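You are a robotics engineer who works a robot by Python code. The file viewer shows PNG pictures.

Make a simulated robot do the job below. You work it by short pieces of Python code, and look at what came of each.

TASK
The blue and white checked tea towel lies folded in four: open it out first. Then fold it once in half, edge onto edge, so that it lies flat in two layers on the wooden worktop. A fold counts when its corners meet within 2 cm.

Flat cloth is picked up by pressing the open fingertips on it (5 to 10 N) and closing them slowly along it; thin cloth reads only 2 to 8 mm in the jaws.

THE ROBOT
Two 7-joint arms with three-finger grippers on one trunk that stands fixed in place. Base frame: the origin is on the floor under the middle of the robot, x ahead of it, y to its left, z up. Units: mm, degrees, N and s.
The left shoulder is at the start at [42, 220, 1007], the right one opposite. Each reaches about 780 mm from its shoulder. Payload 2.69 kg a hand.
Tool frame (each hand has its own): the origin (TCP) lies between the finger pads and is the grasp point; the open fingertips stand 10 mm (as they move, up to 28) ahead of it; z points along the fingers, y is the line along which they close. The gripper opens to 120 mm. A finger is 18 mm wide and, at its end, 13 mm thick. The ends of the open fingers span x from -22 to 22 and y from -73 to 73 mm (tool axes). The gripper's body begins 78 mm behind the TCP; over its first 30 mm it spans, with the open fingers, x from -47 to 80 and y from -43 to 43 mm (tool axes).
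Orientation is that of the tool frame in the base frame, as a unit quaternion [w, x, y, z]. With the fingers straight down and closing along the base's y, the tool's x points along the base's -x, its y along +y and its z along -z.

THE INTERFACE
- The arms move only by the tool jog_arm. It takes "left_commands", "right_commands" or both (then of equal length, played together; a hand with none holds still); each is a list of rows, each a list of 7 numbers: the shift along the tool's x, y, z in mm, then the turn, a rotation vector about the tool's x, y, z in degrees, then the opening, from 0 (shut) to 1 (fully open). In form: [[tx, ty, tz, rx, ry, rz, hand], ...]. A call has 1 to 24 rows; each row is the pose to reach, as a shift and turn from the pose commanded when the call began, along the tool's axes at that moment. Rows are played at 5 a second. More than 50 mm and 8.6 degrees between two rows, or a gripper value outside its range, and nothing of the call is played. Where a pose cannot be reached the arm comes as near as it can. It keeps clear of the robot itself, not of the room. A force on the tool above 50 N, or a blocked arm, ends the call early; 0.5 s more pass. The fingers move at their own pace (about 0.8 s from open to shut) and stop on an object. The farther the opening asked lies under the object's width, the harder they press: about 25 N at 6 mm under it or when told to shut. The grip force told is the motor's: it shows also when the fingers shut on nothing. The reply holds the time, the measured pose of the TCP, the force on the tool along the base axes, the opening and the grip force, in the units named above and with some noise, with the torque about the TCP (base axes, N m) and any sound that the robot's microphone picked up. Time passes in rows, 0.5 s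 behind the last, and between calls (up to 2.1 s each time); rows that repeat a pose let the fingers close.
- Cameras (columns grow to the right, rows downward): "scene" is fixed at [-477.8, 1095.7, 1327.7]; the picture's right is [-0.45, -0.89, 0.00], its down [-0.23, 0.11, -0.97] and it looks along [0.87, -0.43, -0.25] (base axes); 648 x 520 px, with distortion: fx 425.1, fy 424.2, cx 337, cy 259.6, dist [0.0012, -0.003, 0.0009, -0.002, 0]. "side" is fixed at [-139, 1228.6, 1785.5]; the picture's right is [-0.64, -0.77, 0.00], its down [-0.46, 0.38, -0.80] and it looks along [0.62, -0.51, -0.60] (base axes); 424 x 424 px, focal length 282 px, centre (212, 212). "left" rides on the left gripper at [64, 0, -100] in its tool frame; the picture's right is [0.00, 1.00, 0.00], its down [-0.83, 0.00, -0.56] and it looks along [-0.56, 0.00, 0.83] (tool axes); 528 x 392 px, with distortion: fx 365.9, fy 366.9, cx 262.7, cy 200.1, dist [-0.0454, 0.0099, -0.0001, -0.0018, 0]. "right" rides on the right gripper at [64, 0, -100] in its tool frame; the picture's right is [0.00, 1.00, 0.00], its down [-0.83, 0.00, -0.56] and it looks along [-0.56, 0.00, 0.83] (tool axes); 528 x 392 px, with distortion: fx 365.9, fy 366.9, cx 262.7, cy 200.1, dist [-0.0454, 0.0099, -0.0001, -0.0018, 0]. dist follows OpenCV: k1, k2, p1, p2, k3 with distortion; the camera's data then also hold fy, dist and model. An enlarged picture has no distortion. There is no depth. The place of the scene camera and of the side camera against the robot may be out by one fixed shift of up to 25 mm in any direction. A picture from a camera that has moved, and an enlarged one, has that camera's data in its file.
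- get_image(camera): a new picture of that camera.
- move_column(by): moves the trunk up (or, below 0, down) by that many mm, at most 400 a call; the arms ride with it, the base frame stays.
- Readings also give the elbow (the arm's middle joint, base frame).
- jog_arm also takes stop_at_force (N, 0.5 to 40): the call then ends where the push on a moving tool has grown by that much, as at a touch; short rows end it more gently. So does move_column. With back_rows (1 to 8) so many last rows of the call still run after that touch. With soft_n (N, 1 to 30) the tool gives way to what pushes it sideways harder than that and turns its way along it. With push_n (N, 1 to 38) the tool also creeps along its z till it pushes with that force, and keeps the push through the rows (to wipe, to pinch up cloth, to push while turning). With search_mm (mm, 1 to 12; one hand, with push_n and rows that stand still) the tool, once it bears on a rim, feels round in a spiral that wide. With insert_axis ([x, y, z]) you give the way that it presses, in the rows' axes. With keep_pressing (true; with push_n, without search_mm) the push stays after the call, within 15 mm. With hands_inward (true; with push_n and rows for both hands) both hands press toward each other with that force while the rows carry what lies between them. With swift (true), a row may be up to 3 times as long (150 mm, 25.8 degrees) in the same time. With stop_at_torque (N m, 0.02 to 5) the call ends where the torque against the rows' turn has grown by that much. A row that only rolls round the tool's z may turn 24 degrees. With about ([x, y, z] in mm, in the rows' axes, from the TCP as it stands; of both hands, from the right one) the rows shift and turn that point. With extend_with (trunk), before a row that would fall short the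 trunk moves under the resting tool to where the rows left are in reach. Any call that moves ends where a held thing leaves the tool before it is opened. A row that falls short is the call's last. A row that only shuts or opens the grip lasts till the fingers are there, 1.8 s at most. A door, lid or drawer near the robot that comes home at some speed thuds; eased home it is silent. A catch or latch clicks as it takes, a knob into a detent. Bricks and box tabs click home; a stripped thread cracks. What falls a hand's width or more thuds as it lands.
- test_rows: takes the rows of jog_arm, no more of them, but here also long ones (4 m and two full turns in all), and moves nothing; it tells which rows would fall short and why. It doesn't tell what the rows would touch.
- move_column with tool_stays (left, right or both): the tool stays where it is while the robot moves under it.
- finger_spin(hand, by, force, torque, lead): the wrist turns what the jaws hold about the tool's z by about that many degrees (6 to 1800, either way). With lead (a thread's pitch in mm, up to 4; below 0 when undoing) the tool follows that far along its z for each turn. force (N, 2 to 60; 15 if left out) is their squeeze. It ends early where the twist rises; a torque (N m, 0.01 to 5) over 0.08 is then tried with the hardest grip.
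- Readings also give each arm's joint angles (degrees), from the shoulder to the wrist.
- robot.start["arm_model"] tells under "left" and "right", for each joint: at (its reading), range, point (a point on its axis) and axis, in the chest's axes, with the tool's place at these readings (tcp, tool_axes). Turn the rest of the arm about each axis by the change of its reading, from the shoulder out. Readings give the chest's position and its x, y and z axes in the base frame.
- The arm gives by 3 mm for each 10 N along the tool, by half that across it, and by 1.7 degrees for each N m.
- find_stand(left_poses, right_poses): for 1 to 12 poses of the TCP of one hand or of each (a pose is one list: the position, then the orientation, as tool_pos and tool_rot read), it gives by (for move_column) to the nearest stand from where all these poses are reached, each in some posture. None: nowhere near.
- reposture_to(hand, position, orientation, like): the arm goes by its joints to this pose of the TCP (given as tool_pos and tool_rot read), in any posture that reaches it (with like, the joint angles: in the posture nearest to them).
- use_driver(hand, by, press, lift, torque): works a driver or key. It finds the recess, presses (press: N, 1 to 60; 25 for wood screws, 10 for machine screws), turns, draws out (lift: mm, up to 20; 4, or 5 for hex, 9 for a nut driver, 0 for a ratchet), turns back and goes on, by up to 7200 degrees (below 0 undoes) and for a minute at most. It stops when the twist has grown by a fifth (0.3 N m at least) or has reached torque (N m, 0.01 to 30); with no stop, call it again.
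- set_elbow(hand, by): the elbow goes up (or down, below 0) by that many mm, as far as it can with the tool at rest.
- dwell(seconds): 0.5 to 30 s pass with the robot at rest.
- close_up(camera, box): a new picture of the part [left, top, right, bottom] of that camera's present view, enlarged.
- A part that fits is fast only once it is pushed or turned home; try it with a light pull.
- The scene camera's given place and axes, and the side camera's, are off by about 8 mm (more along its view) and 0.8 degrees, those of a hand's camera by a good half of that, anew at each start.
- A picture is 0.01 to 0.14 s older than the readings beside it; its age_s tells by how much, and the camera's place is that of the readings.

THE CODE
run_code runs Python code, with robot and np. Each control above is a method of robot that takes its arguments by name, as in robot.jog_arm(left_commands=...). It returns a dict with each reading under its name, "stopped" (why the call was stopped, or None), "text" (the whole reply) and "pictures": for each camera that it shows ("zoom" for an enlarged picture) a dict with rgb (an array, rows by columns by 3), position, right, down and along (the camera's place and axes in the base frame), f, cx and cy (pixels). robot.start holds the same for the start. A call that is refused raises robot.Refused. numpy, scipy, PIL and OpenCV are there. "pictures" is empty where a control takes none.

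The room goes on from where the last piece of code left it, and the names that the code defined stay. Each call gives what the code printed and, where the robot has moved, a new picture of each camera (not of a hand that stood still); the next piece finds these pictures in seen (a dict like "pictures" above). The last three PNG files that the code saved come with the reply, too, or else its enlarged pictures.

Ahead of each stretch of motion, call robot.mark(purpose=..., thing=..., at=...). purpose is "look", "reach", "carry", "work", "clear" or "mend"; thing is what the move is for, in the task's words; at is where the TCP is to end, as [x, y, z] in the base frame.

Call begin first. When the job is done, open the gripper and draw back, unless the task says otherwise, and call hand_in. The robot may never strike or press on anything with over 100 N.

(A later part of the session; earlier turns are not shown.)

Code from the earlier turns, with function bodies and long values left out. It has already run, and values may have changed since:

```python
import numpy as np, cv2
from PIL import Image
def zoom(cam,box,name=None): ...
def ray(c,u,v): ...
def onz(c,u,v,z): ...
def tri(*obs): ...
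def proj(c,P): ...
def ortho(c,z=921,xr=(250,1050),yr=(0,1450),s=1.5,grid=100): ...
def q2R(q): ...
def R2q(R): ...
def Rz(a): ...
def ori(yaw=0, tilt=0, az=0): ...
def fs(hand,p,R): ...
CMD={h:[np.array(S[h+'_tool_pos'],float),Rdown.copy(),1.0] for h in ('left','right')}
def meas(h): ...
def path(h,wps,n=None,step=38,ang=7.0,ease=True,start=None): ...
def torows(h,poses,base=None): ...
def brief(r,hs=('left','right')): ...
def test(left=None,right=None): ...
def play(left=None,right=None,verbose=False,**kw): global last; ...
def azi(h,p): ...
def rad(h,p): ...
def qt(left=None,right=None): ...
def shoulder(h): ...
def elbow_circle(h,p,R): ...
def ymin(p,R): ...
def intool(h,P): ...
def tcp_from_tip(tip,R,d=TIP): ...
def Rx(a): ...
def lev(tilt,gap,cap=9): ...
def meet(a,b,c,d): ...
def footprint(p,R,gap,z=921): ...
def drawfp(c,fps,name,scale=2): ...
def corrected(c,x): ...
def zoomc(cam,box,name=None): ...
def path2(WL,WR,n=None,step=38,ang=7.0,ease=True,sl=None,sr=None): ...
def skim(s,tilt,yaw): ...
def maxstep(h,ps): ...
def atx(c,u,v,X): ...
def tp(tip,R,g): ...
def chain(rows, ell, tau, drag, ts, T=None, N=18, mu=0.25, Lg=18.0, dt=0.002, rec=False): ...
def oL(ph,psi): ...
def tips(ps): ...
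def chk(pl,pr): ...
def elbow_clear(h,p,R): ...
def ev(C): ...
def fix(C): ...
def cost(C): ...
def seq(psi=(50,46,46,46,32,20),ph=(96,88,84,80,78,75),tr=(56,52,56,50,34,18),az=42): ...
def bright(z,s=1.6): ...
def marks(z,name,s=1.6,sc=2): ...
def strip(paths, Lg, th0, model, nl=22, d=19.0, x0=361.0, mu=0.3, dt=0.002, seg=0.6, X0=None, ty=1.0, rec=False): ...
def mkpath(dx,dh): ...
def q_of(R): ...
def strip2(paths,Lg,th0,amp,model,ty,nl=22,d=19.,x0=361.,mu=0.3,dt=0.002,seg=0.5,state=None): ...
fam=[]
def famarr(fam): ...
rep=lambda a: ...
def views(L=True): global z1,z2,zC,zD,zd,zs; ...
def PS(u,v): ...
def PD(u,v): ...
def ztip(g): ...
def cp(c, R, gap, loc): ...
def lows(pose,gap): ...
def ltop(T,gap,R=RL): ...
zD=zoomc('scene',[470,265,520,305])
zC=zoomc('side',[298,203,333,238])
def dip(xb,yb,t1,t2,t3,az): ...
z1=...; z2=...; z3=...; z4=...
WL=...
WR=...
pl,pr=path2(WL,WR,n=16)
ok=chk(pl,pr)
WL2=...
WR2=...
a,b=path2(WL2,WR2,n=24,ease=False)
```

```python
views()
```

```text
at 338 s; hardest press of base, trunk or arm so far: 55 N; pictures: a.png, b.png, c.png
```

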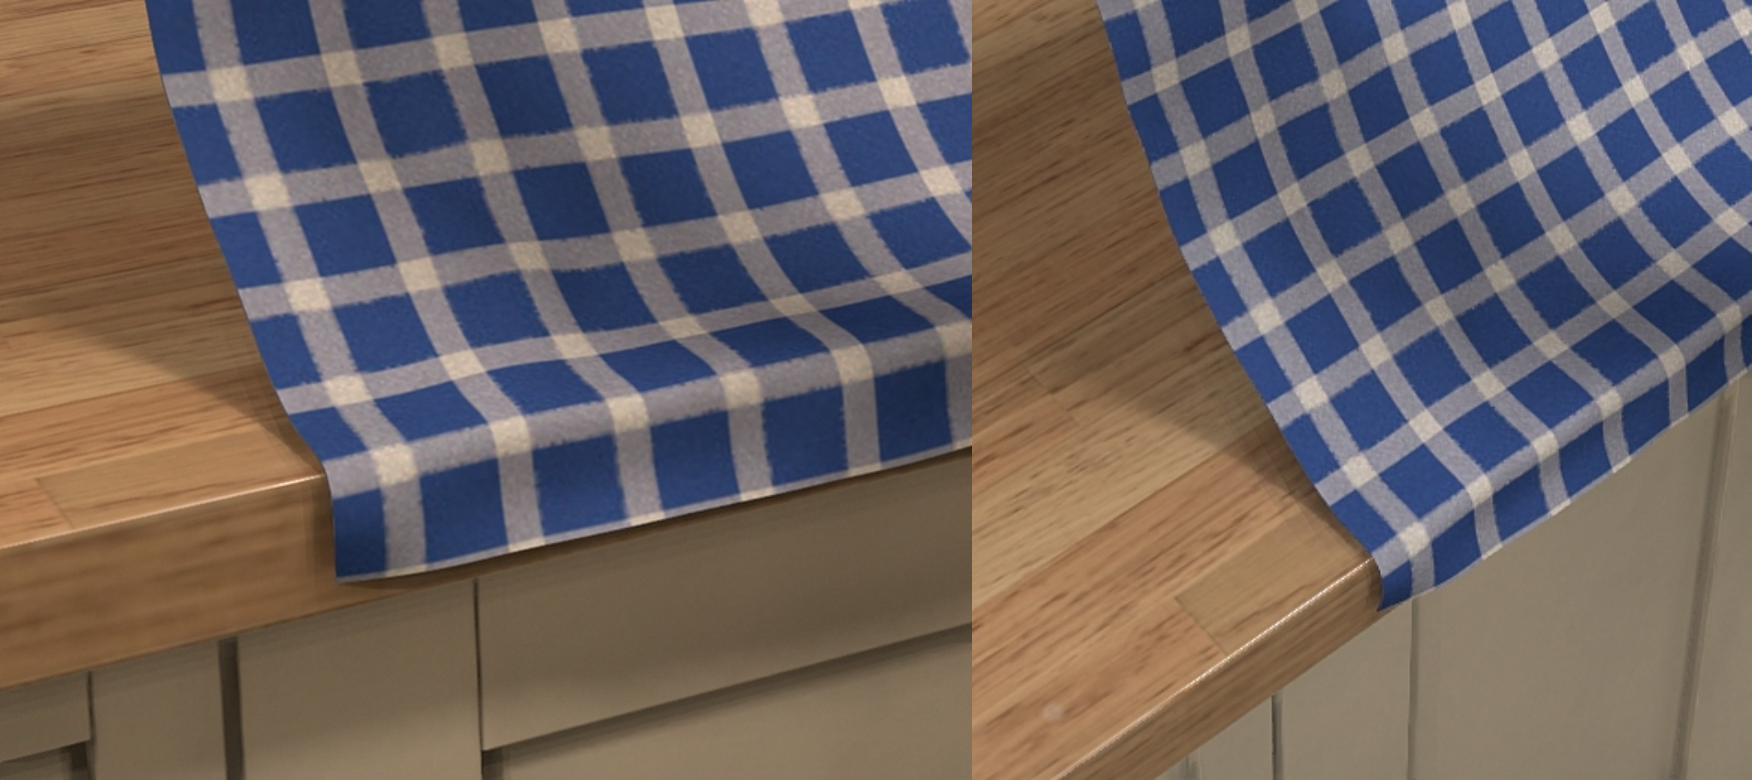

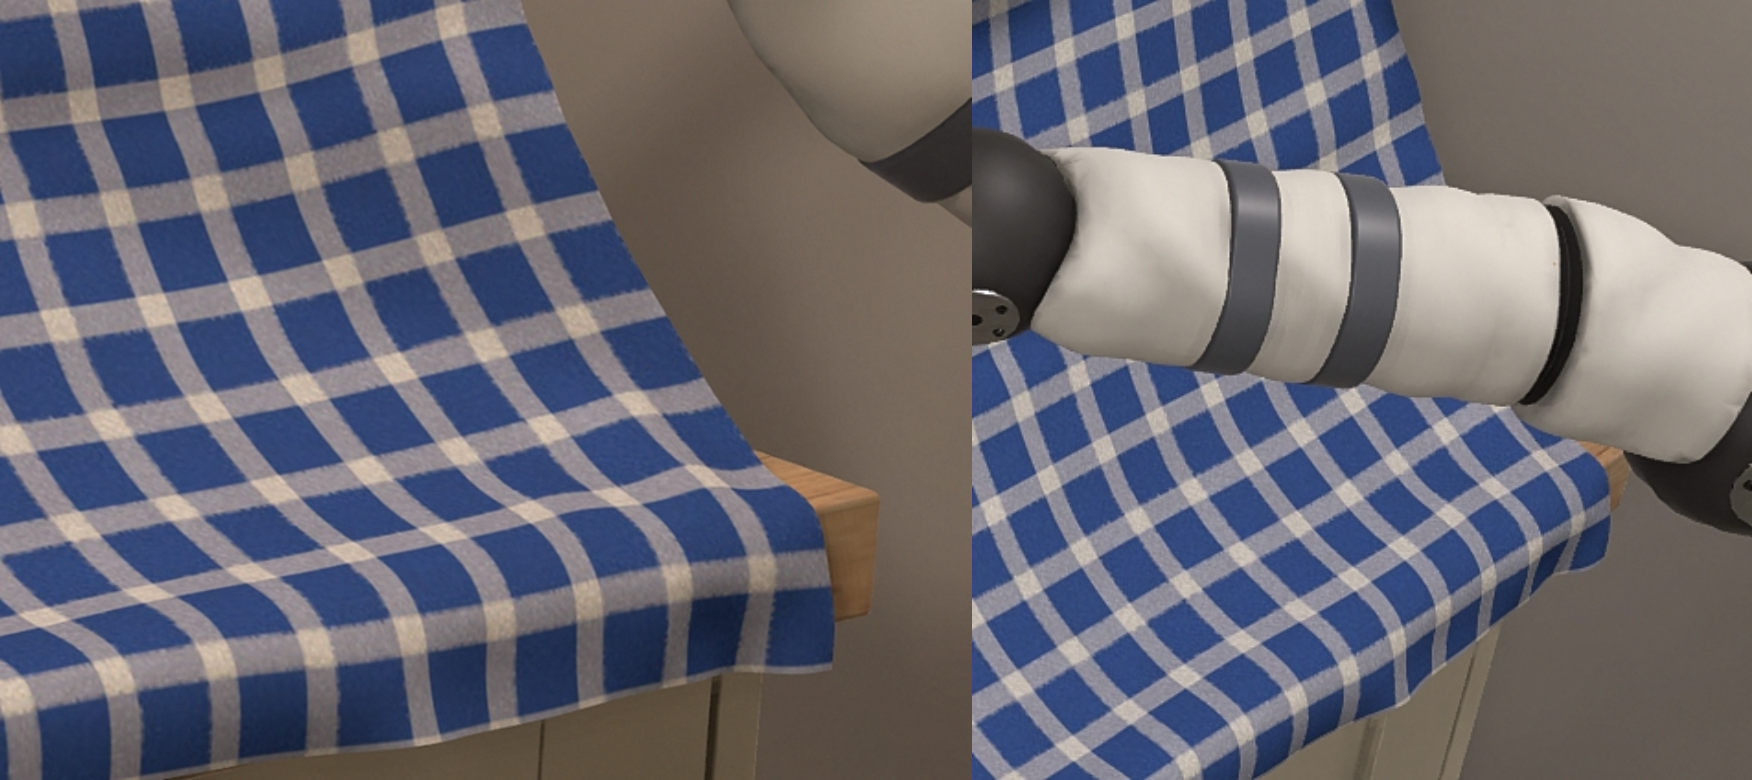

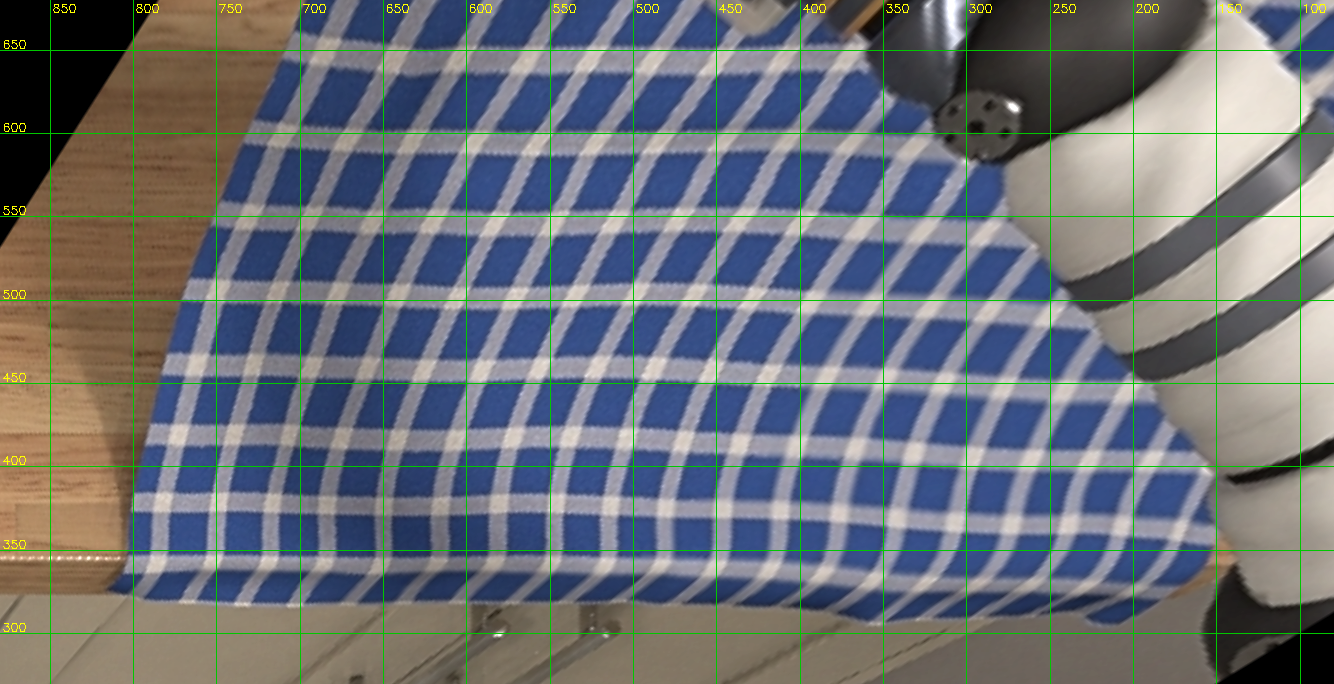

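```python
views()
print('LB',tri((z1,*PS(338,580)),(z2,*PD(1379,610))),'RB',tri((zD,*PS(832,668)),(zC,*PD(1607,560))))
```

```text
LB (array([343.2, 800.9, 889.6]), [0.5, 0.5]) RB (array([325.5, 159.9, 877.3]), [0.6, 0.6])
at 338 s; hardest press of base, trunk or arm so far: 55 N; pictures: a.png, b.png, c.png
```

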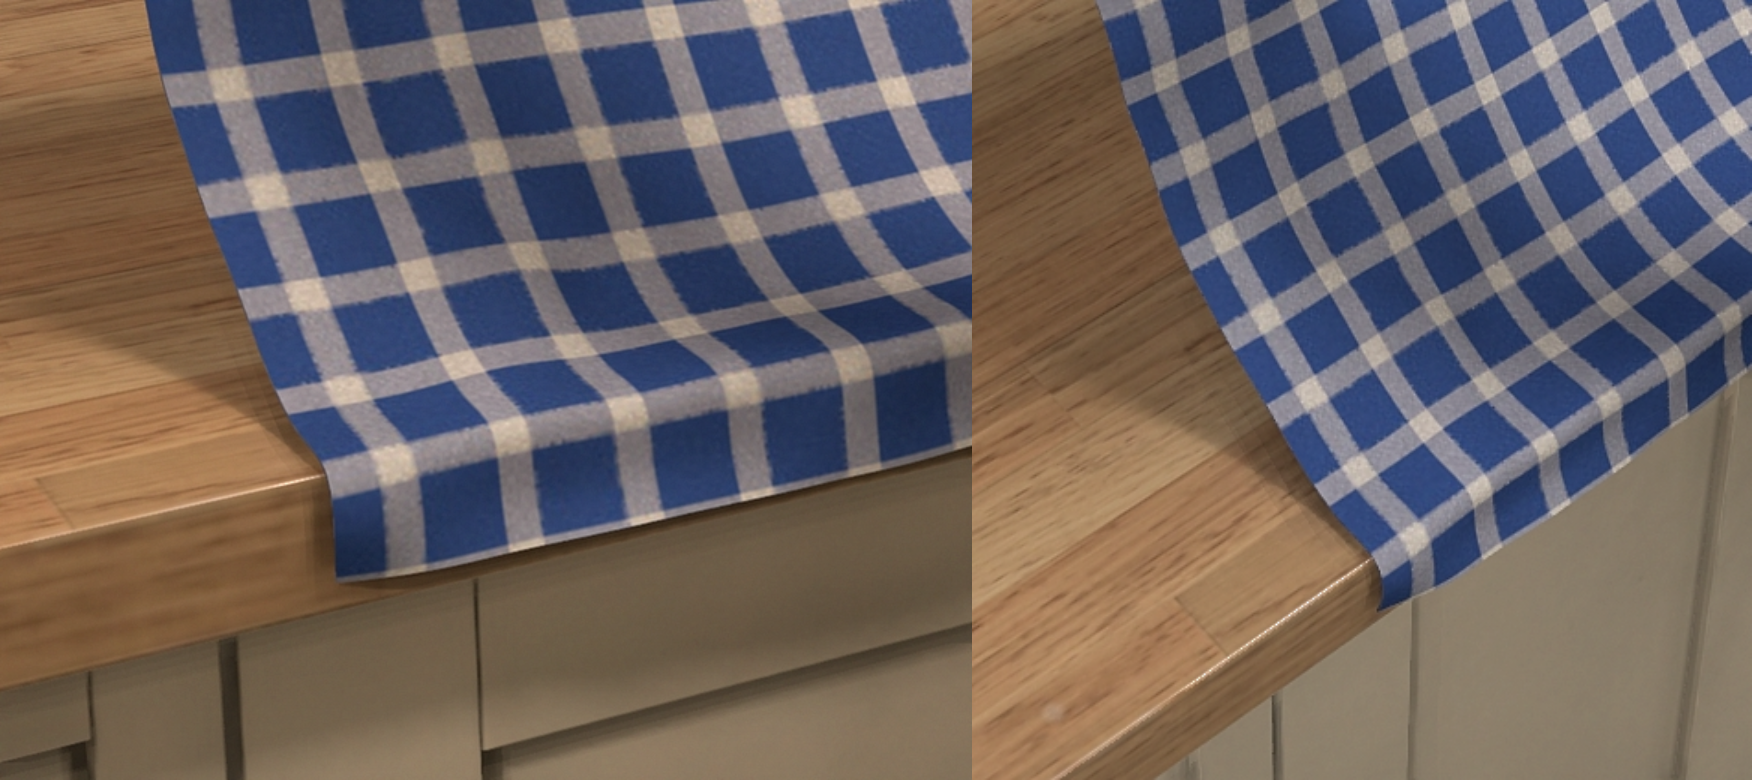

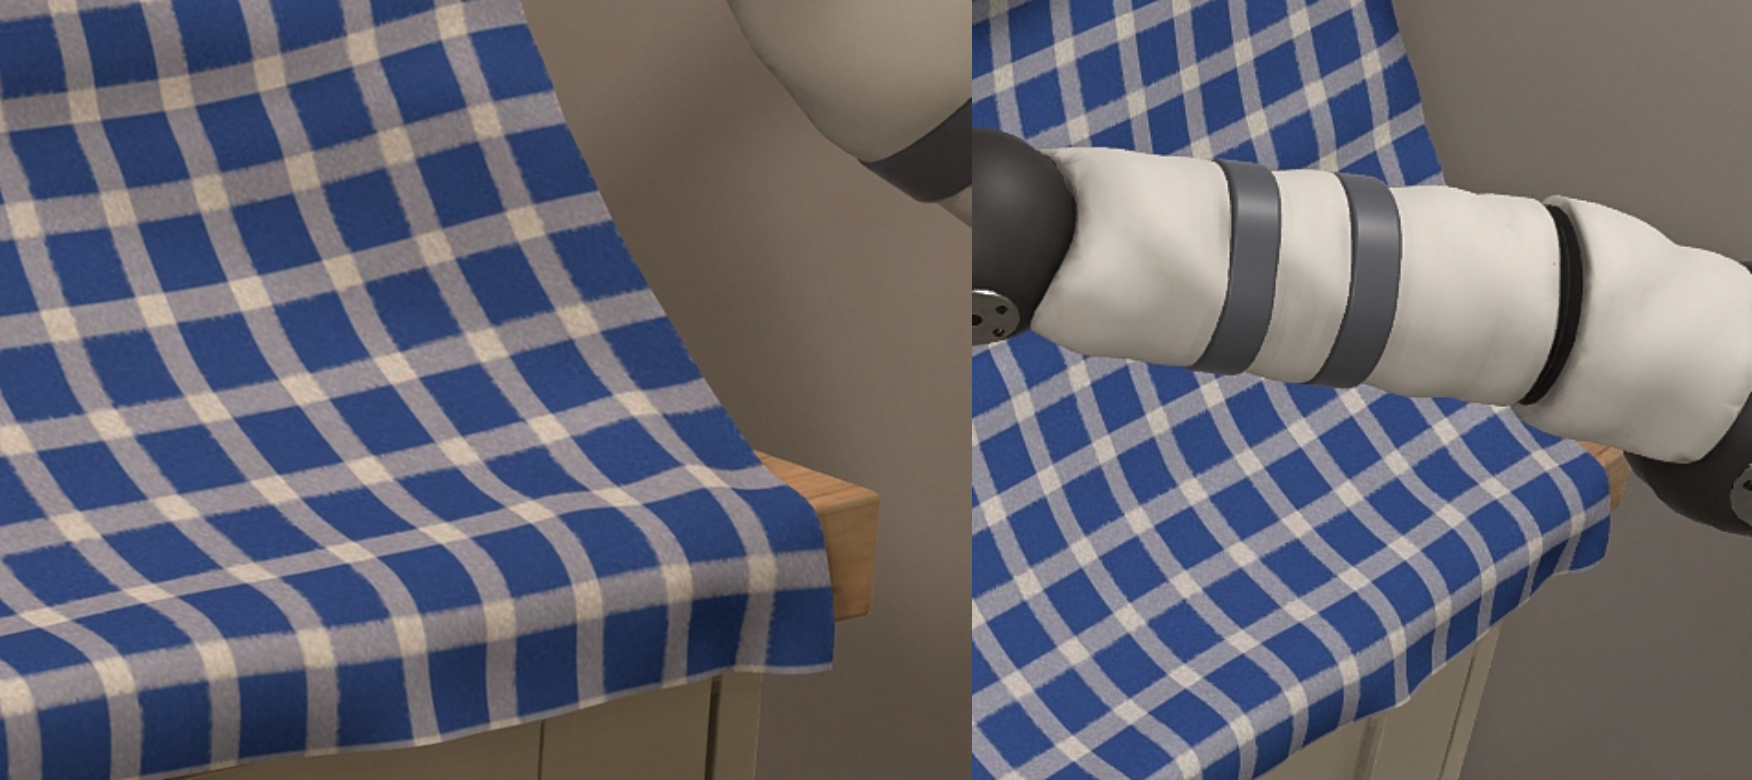

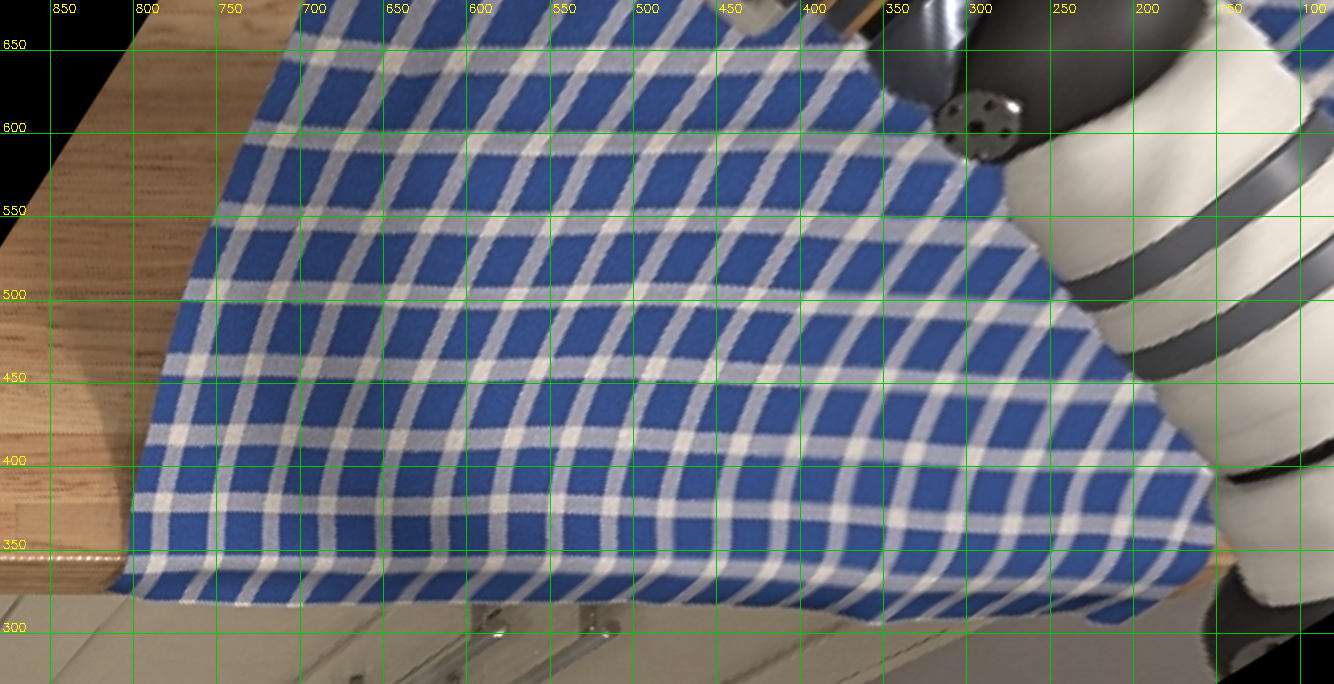

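```python
WL=[tp((492,781,1259),oL(88,43),0),tp((450,781,1290),oL(90,41),0)]
WR=[tp((488,189,1234),ori(12,56,42),0),tp((447,189,1268),ori(12,57,43),0)]
pl,pr=path2(WL,WR,n=8)
if chk(pl,pr):
    robot.mark(purpose='work',thing='tea towel: lift its bottom margin over the edge',at=[float(v) for v in pl[-1][0]])
    r=play(pl,pr)
```

```text
n 8 every row is in reach | ymin -145 | span 592.0 593.0 | steps (np.float64(18.2), np.float64(1.0)) (np.float64(18.1), np.float64(0.5))
t 340.4 stopped: None
  left [430.9, 765.2, 1287.9] [-0.644, 0.645, -0.293, 0.289] F [-0.8, -1.1, -0.9] gap 2.1 grip 24.9 
    J [13.0, 140.8, 147.7, 45.3, 7.5, -13.6, 56.8] elb [106.1, 414.1, 1211.0]
  right [433.1, 173.6, 1281.1] [0.379, -0.089, 0.874, 0.29] F [0.8, 0.6, 0.2] gap 2.3 grip 22.2 
    J [159.2, -12.1, 119.3, 42.1, -92.2, -80.4, 56.0] elb [226.4, -135.5, 1214.5]
at 340 s; hardest press of base, trunk or arm so far: 55 N; pictures: scene, right, left, side
```

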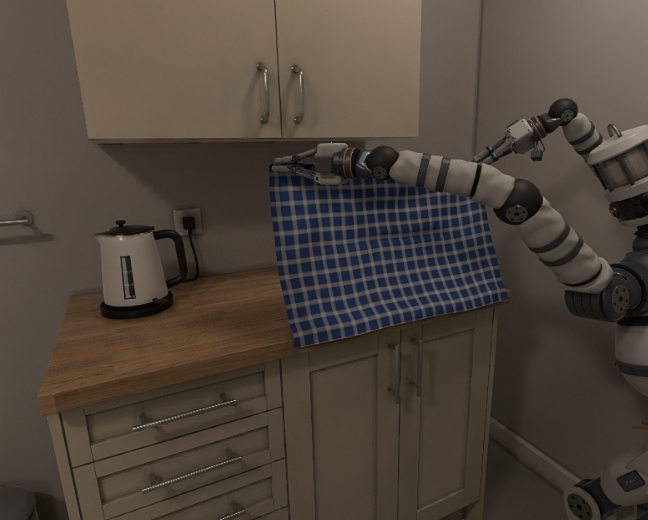

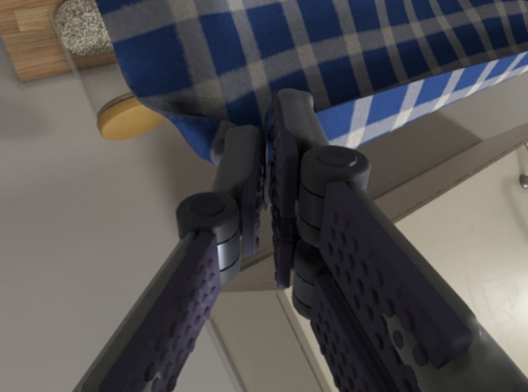

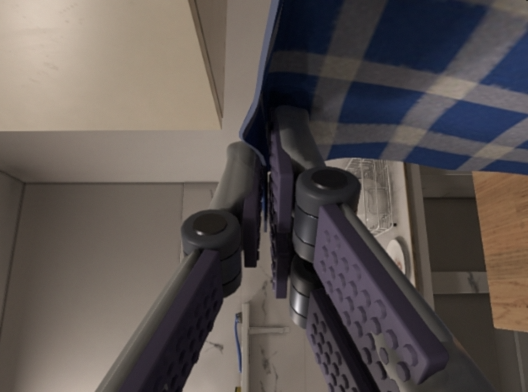

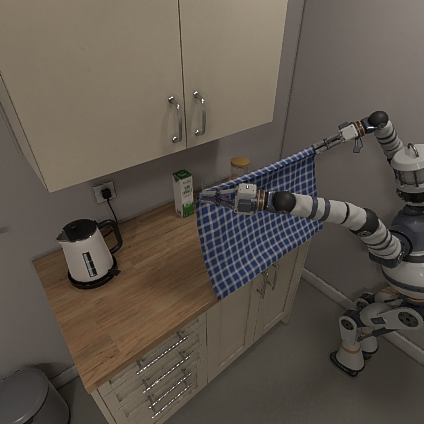

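```python
views()
```

```text
at 341 s; hardest press of base, trunk or arm so far: 55 N; pictures: a.png, b.png, c.png
```

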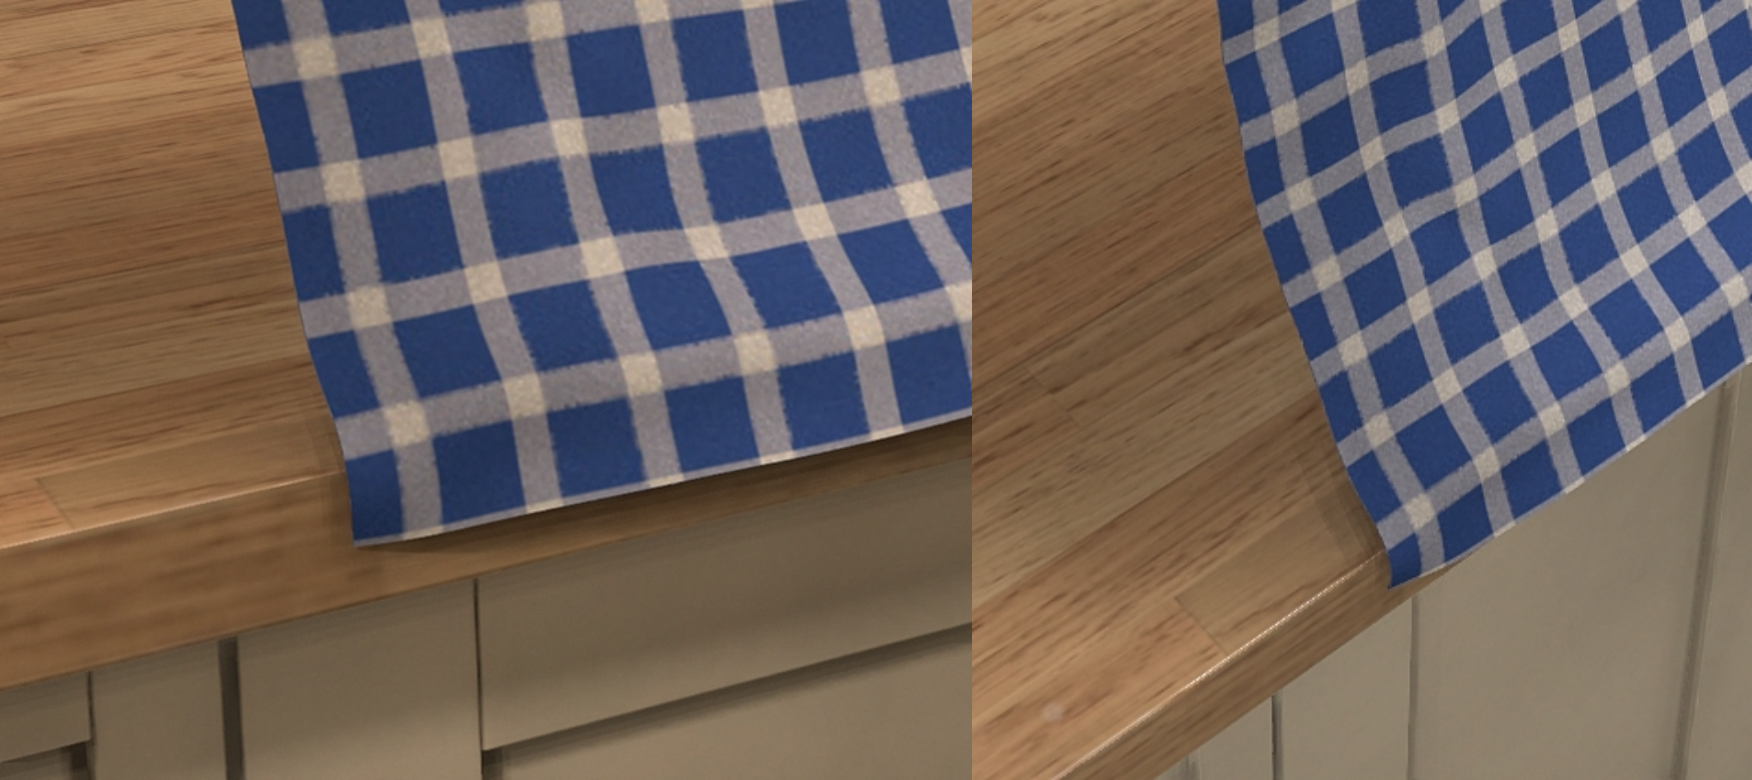

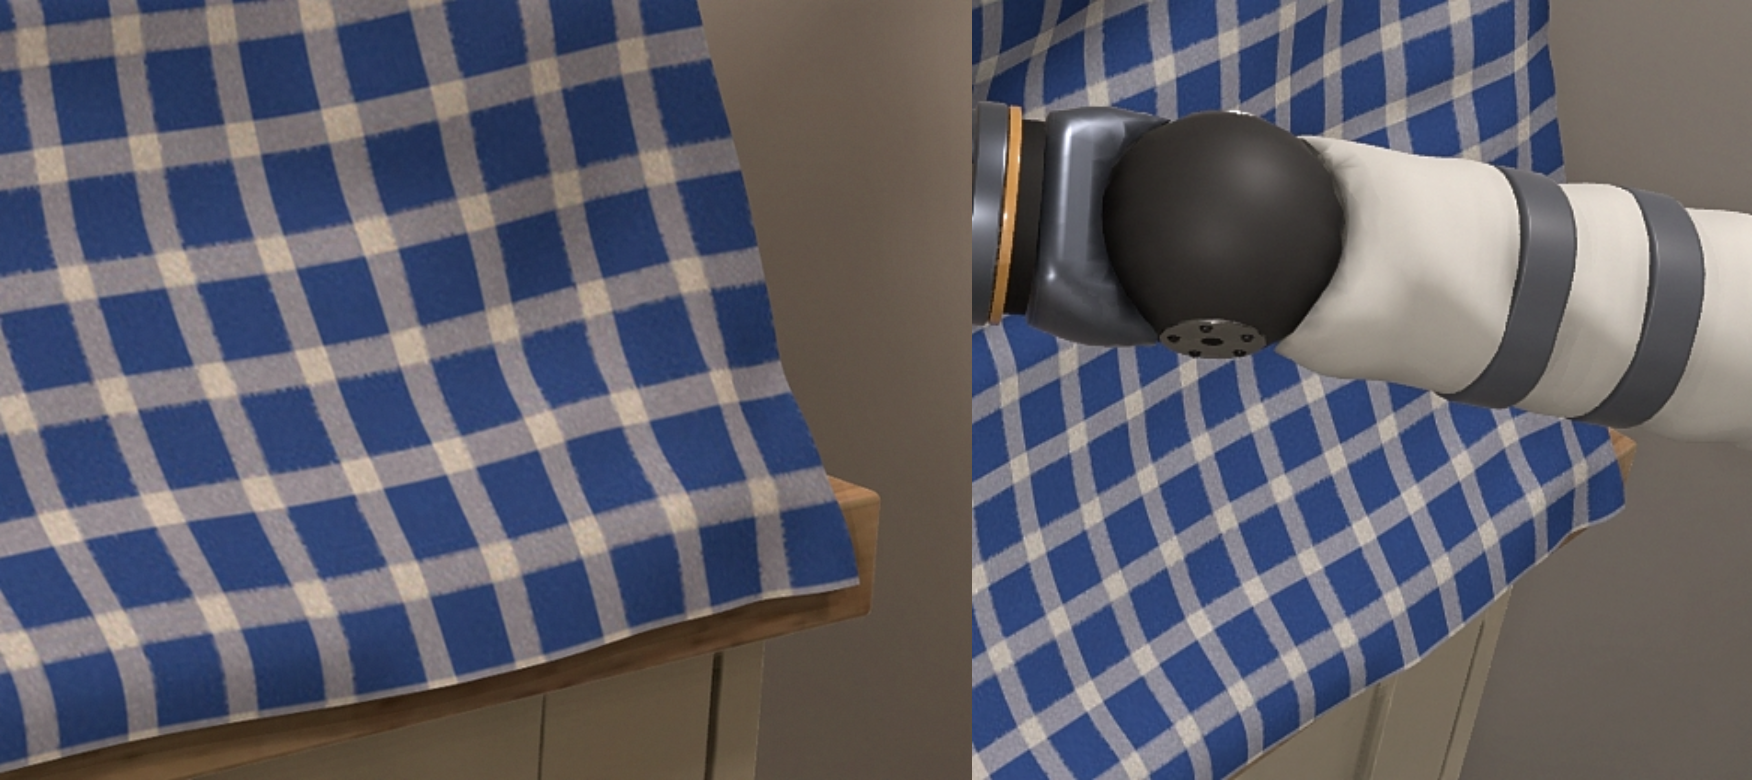

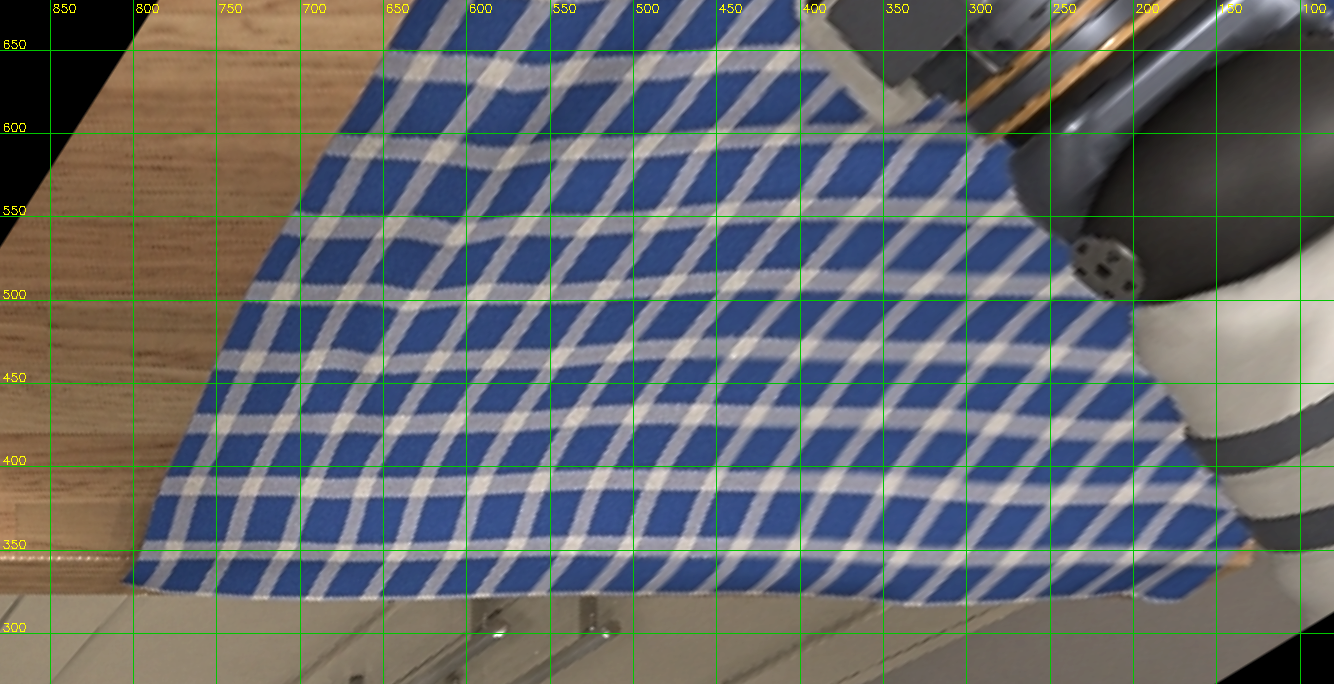

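```python
WL=[tp((427,781,1315),oL(92,40),0)]
WR=[tp((424,189,1293),ori(12,59,43),0)]
pl,pr=path2(WL,WR,n=4,ease=False)
if chk(pl,pr):
    r=play(pl,pr)
```

```text
n 4 every row is in reach | ymin -146 | span 592.0 592.0 | steps (np.float64(8.4), np.float64(0.6)) (np.float64(8.4), np.float64(0.5))
t 342.3 stopped: None
  left [408.7, 766.7, 1311.6] [0.653, -0.631, 0.292, -0.301] F [-1.1, -1.5, -1.6] gap 2.1 grip 24.9 
    J [17.0, 140.1, 147.9, 43.9, 8.2, -16.1, 53.0] elb [87.1, 422.4, 1210.6]
  right [408.1, 173.3, 1304.1] [0.39, -0.09, 0.866, 0.299] F [0.2, 1.4, 0.1] gap 2.3 grip 22.3 
    J [162.9, -11.9, 119.9, 42.2, -90.9, -81.0, 57.7] elb [211.5, -136.1, 1224.4]
at 342 s; hardest press of base, trunk or arm so far: 55 N; pictures: scene, right, left, side
```

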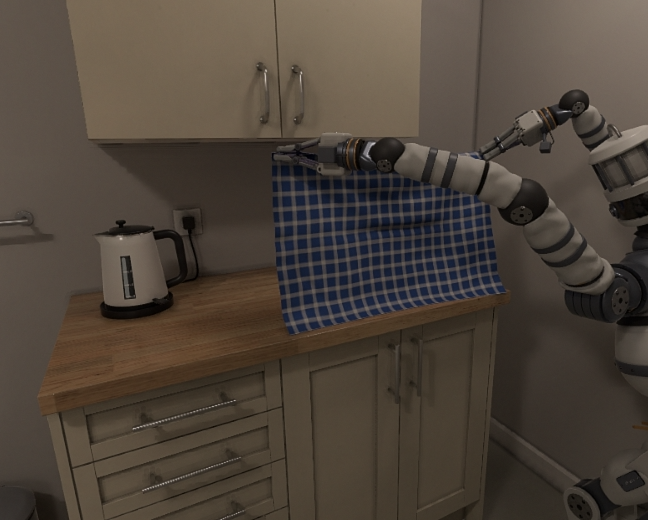

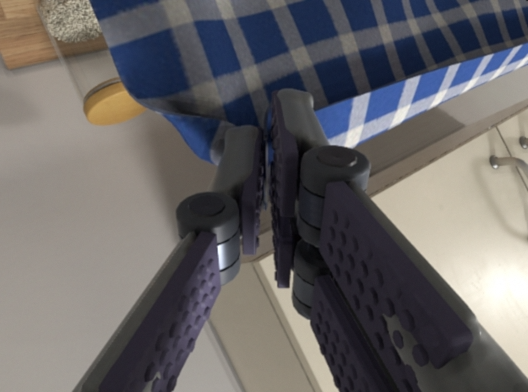

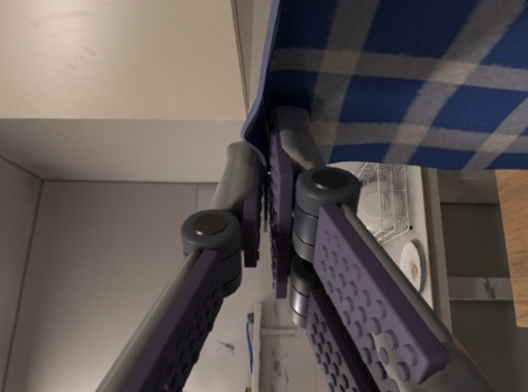

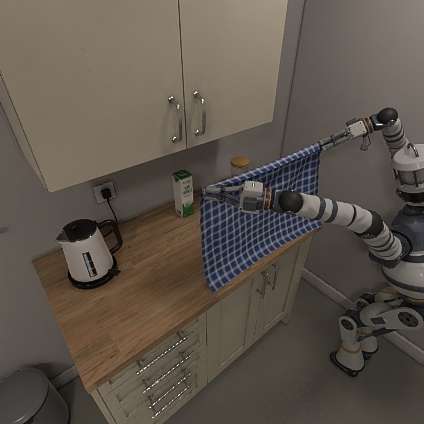

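```python
views()
```

```text
at 344 s; hardest press of base, trunk or arm so far: 55 N; pictures: a.png, b.png, c.png
```

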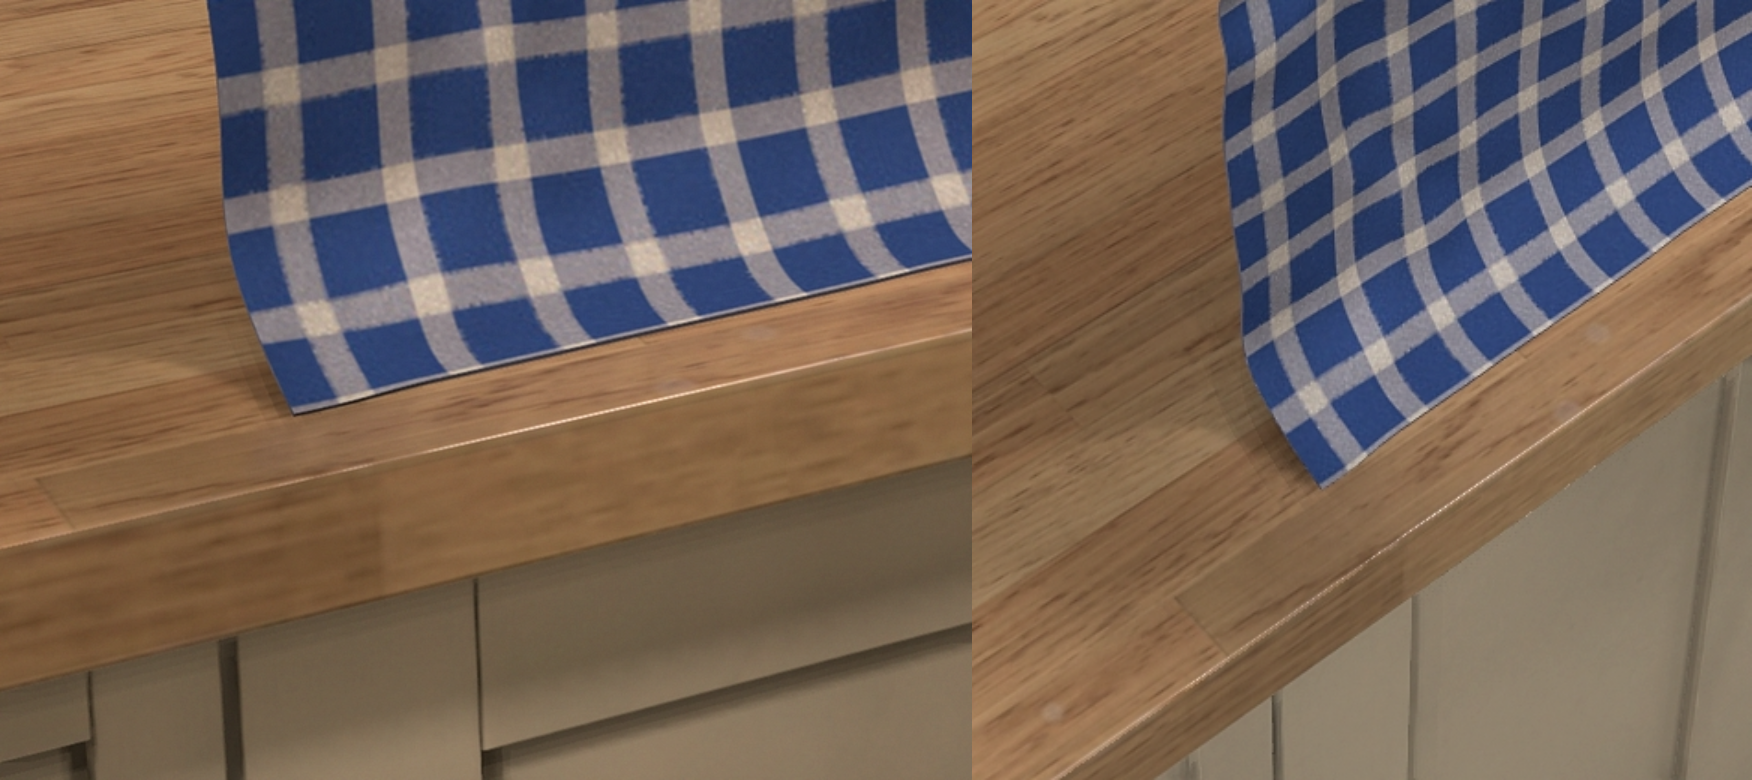

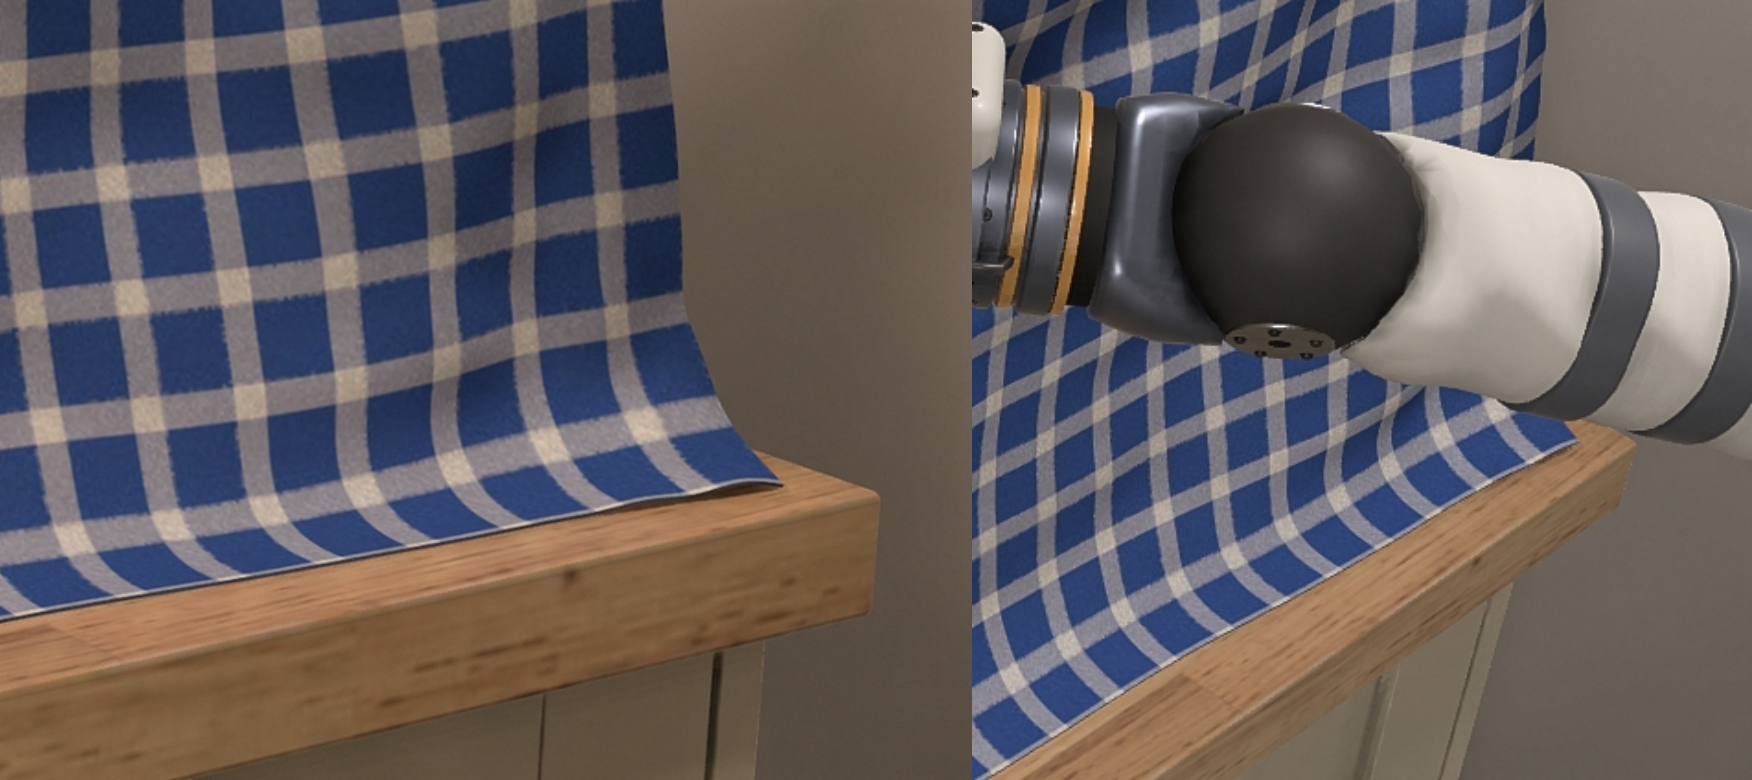

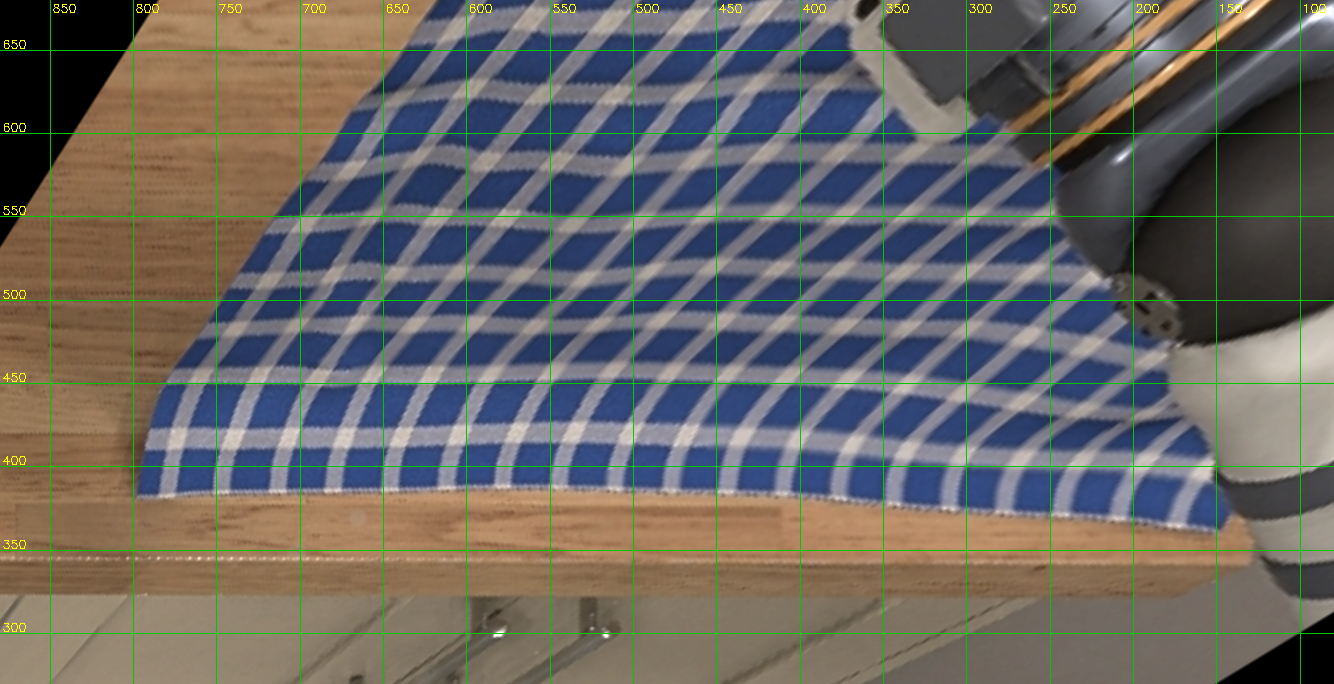

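```python
idx=[22,34,46]; f2=[fam[i] for i in idx]; Lg,th0,amp,mo,ty=famarr(f2)
r0=np.zeros((len(idx),21)); r0[:,10]=-ty; r0[:,11]=ty; r0[:,12]=-ty
var=[(x0,dh) for x0 in (382,392) for dh in (-20,-10,0,10)]
for x0,dh in var:
    PA=np.array([np.array([(540,298),(588,245),(591,192+dh),(545,143+dh),(500,98+dh*.5),(455,55)],float)-[0,8]]*len(idx))
    o=strip2(PA,Lg,r0,amp,mo,ty,x0=float(x0)); print(x0,dh,[t[9:14].round().astype(int).tolist() for t in o[-1][1]],o[-1][0][:,0,0].round())
WL=[tp((480,782,1266),oL(89,42),0),tp((540,783,1205),oL(87,45),0),tp((578,784,1160),oL(85,47),0),tp((586,784,1106),oL(82,47),0)]
WR=[tp((474,190,1243),ori(12,56,43),0),tp((530,191,1184),ori(12,55,42),0),tp((566,192,1140),ori(11,54,42),0),tp((572,192,1092),ori(10,50,42),0)]
pl,pr=path2(WL,WR,n=14); chk(pl,pr)
WL2=WL+[tp((540,784,1056),oL(80,38),0),tp((495,784,1012),oL(78,27),0),tp((450,784,972),oL(77,17),0),tp((408,784,942),oL(77,10),0)]
WR2=WR+[tp((524,192,1046),ori(9,40,42),0),tp((474,192,1004),ori(8,30,42),0),tp((424,192,962),ori(7,20,38),0),tp((380,192,926),ori(6,11,28),0)]
a,b=path2(WL2,WR2,n=24,ease=False); print(qt(a,b))
```

```text
382 -20 [[0, 0, 180, 0, 180], [0, 0, 177, 5, 177], [0, 3, 177, 177, 169]] [365. 366. 364.]
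382 -10 [[0, 0, 180, -2, 4], [0, 0, 180, 0, -1], [0, 6, 178, -2, -47]] [382. 382. 382.]
382 0 [[0, 0, 180, 0, 0], [0, 0, 180, 0, 0], [0, 0, 160, -36, 109]] [382. 382. 382.]
382 10 [[0, 0, 180, 0, 0], [0, 0, 180, -11, 10], [0, 0, 169, -42, 85]] [382. 382. 382.]
392 -20 [[0, 0, 180, -2, 5], [0, 0, 180, 0, 0], [0, 17, 179, -15, -1]] [392. 392. 392.]
392 -10 [[0, 0, 180, -2, 4], [0, 0, 180, -3, 6], [0, 7, 180, -9, 4]] [392. 392. 392.]
392 0 [[0, 0, 180, -2, 4], [0, 0, 180, -3, 6], [0, 0, 180, -3, 6]] [392. 392. 392.]
392 10 [[0, 0, 180, -2, 4], [0, 0, 180, -3, 5], [0, 0, 180, -1, 2]] [392. 392. 392.]
n 14 every row is in reach | ymin -146 | span 592.0 592.0 | steps (np.float64(23.1), np.float64(1.2)) (np.float64(22.4), np.float64(1.7))
every row is in reach
at 344 s; hardest press of base, trunk or arm so far: 55 N; pictures: scene, side
```

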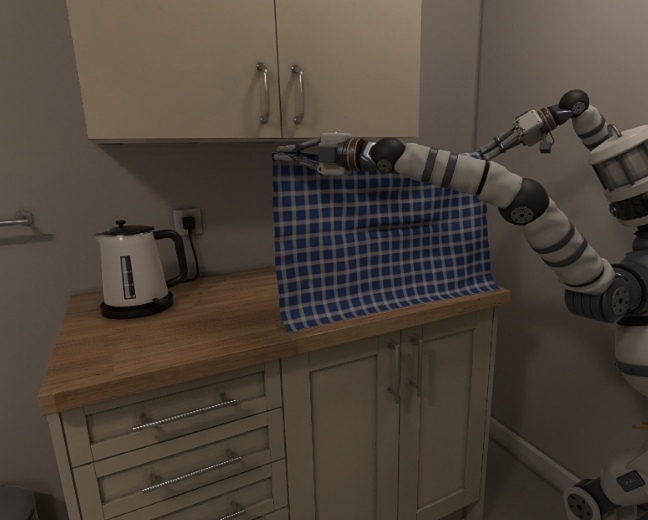

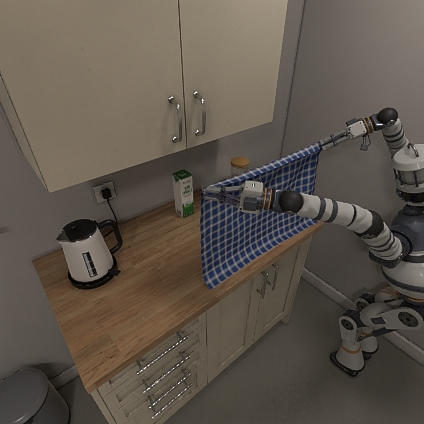

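```python
views()
print(CMD)
```

```text
{'left': [array([ 407.09497747,  764.29770294, 1314.09261309]), array([[ 0.64278761,  0.02673457,  0.76557779],
       [-0.76604444,  0.02243296,  0.64239604],
       [-0.        , -0.99939083,  0.0348995 ]]), 0.0], 'right': [array([ 407.70079556,  173.80074597, 1306.39098995]), array([[-0.67412862, -0.39058473,  0.62689248],
       [ 0.0755906 ,  0.80780224,  0.58458669],
       [-0.73473578,  0.4414738 , -0.51503807]]), 0.0]}
at 344 s; hardest press of base, trunk or arm so far: 55 N; pictures: a.png, b.png, c.png
```

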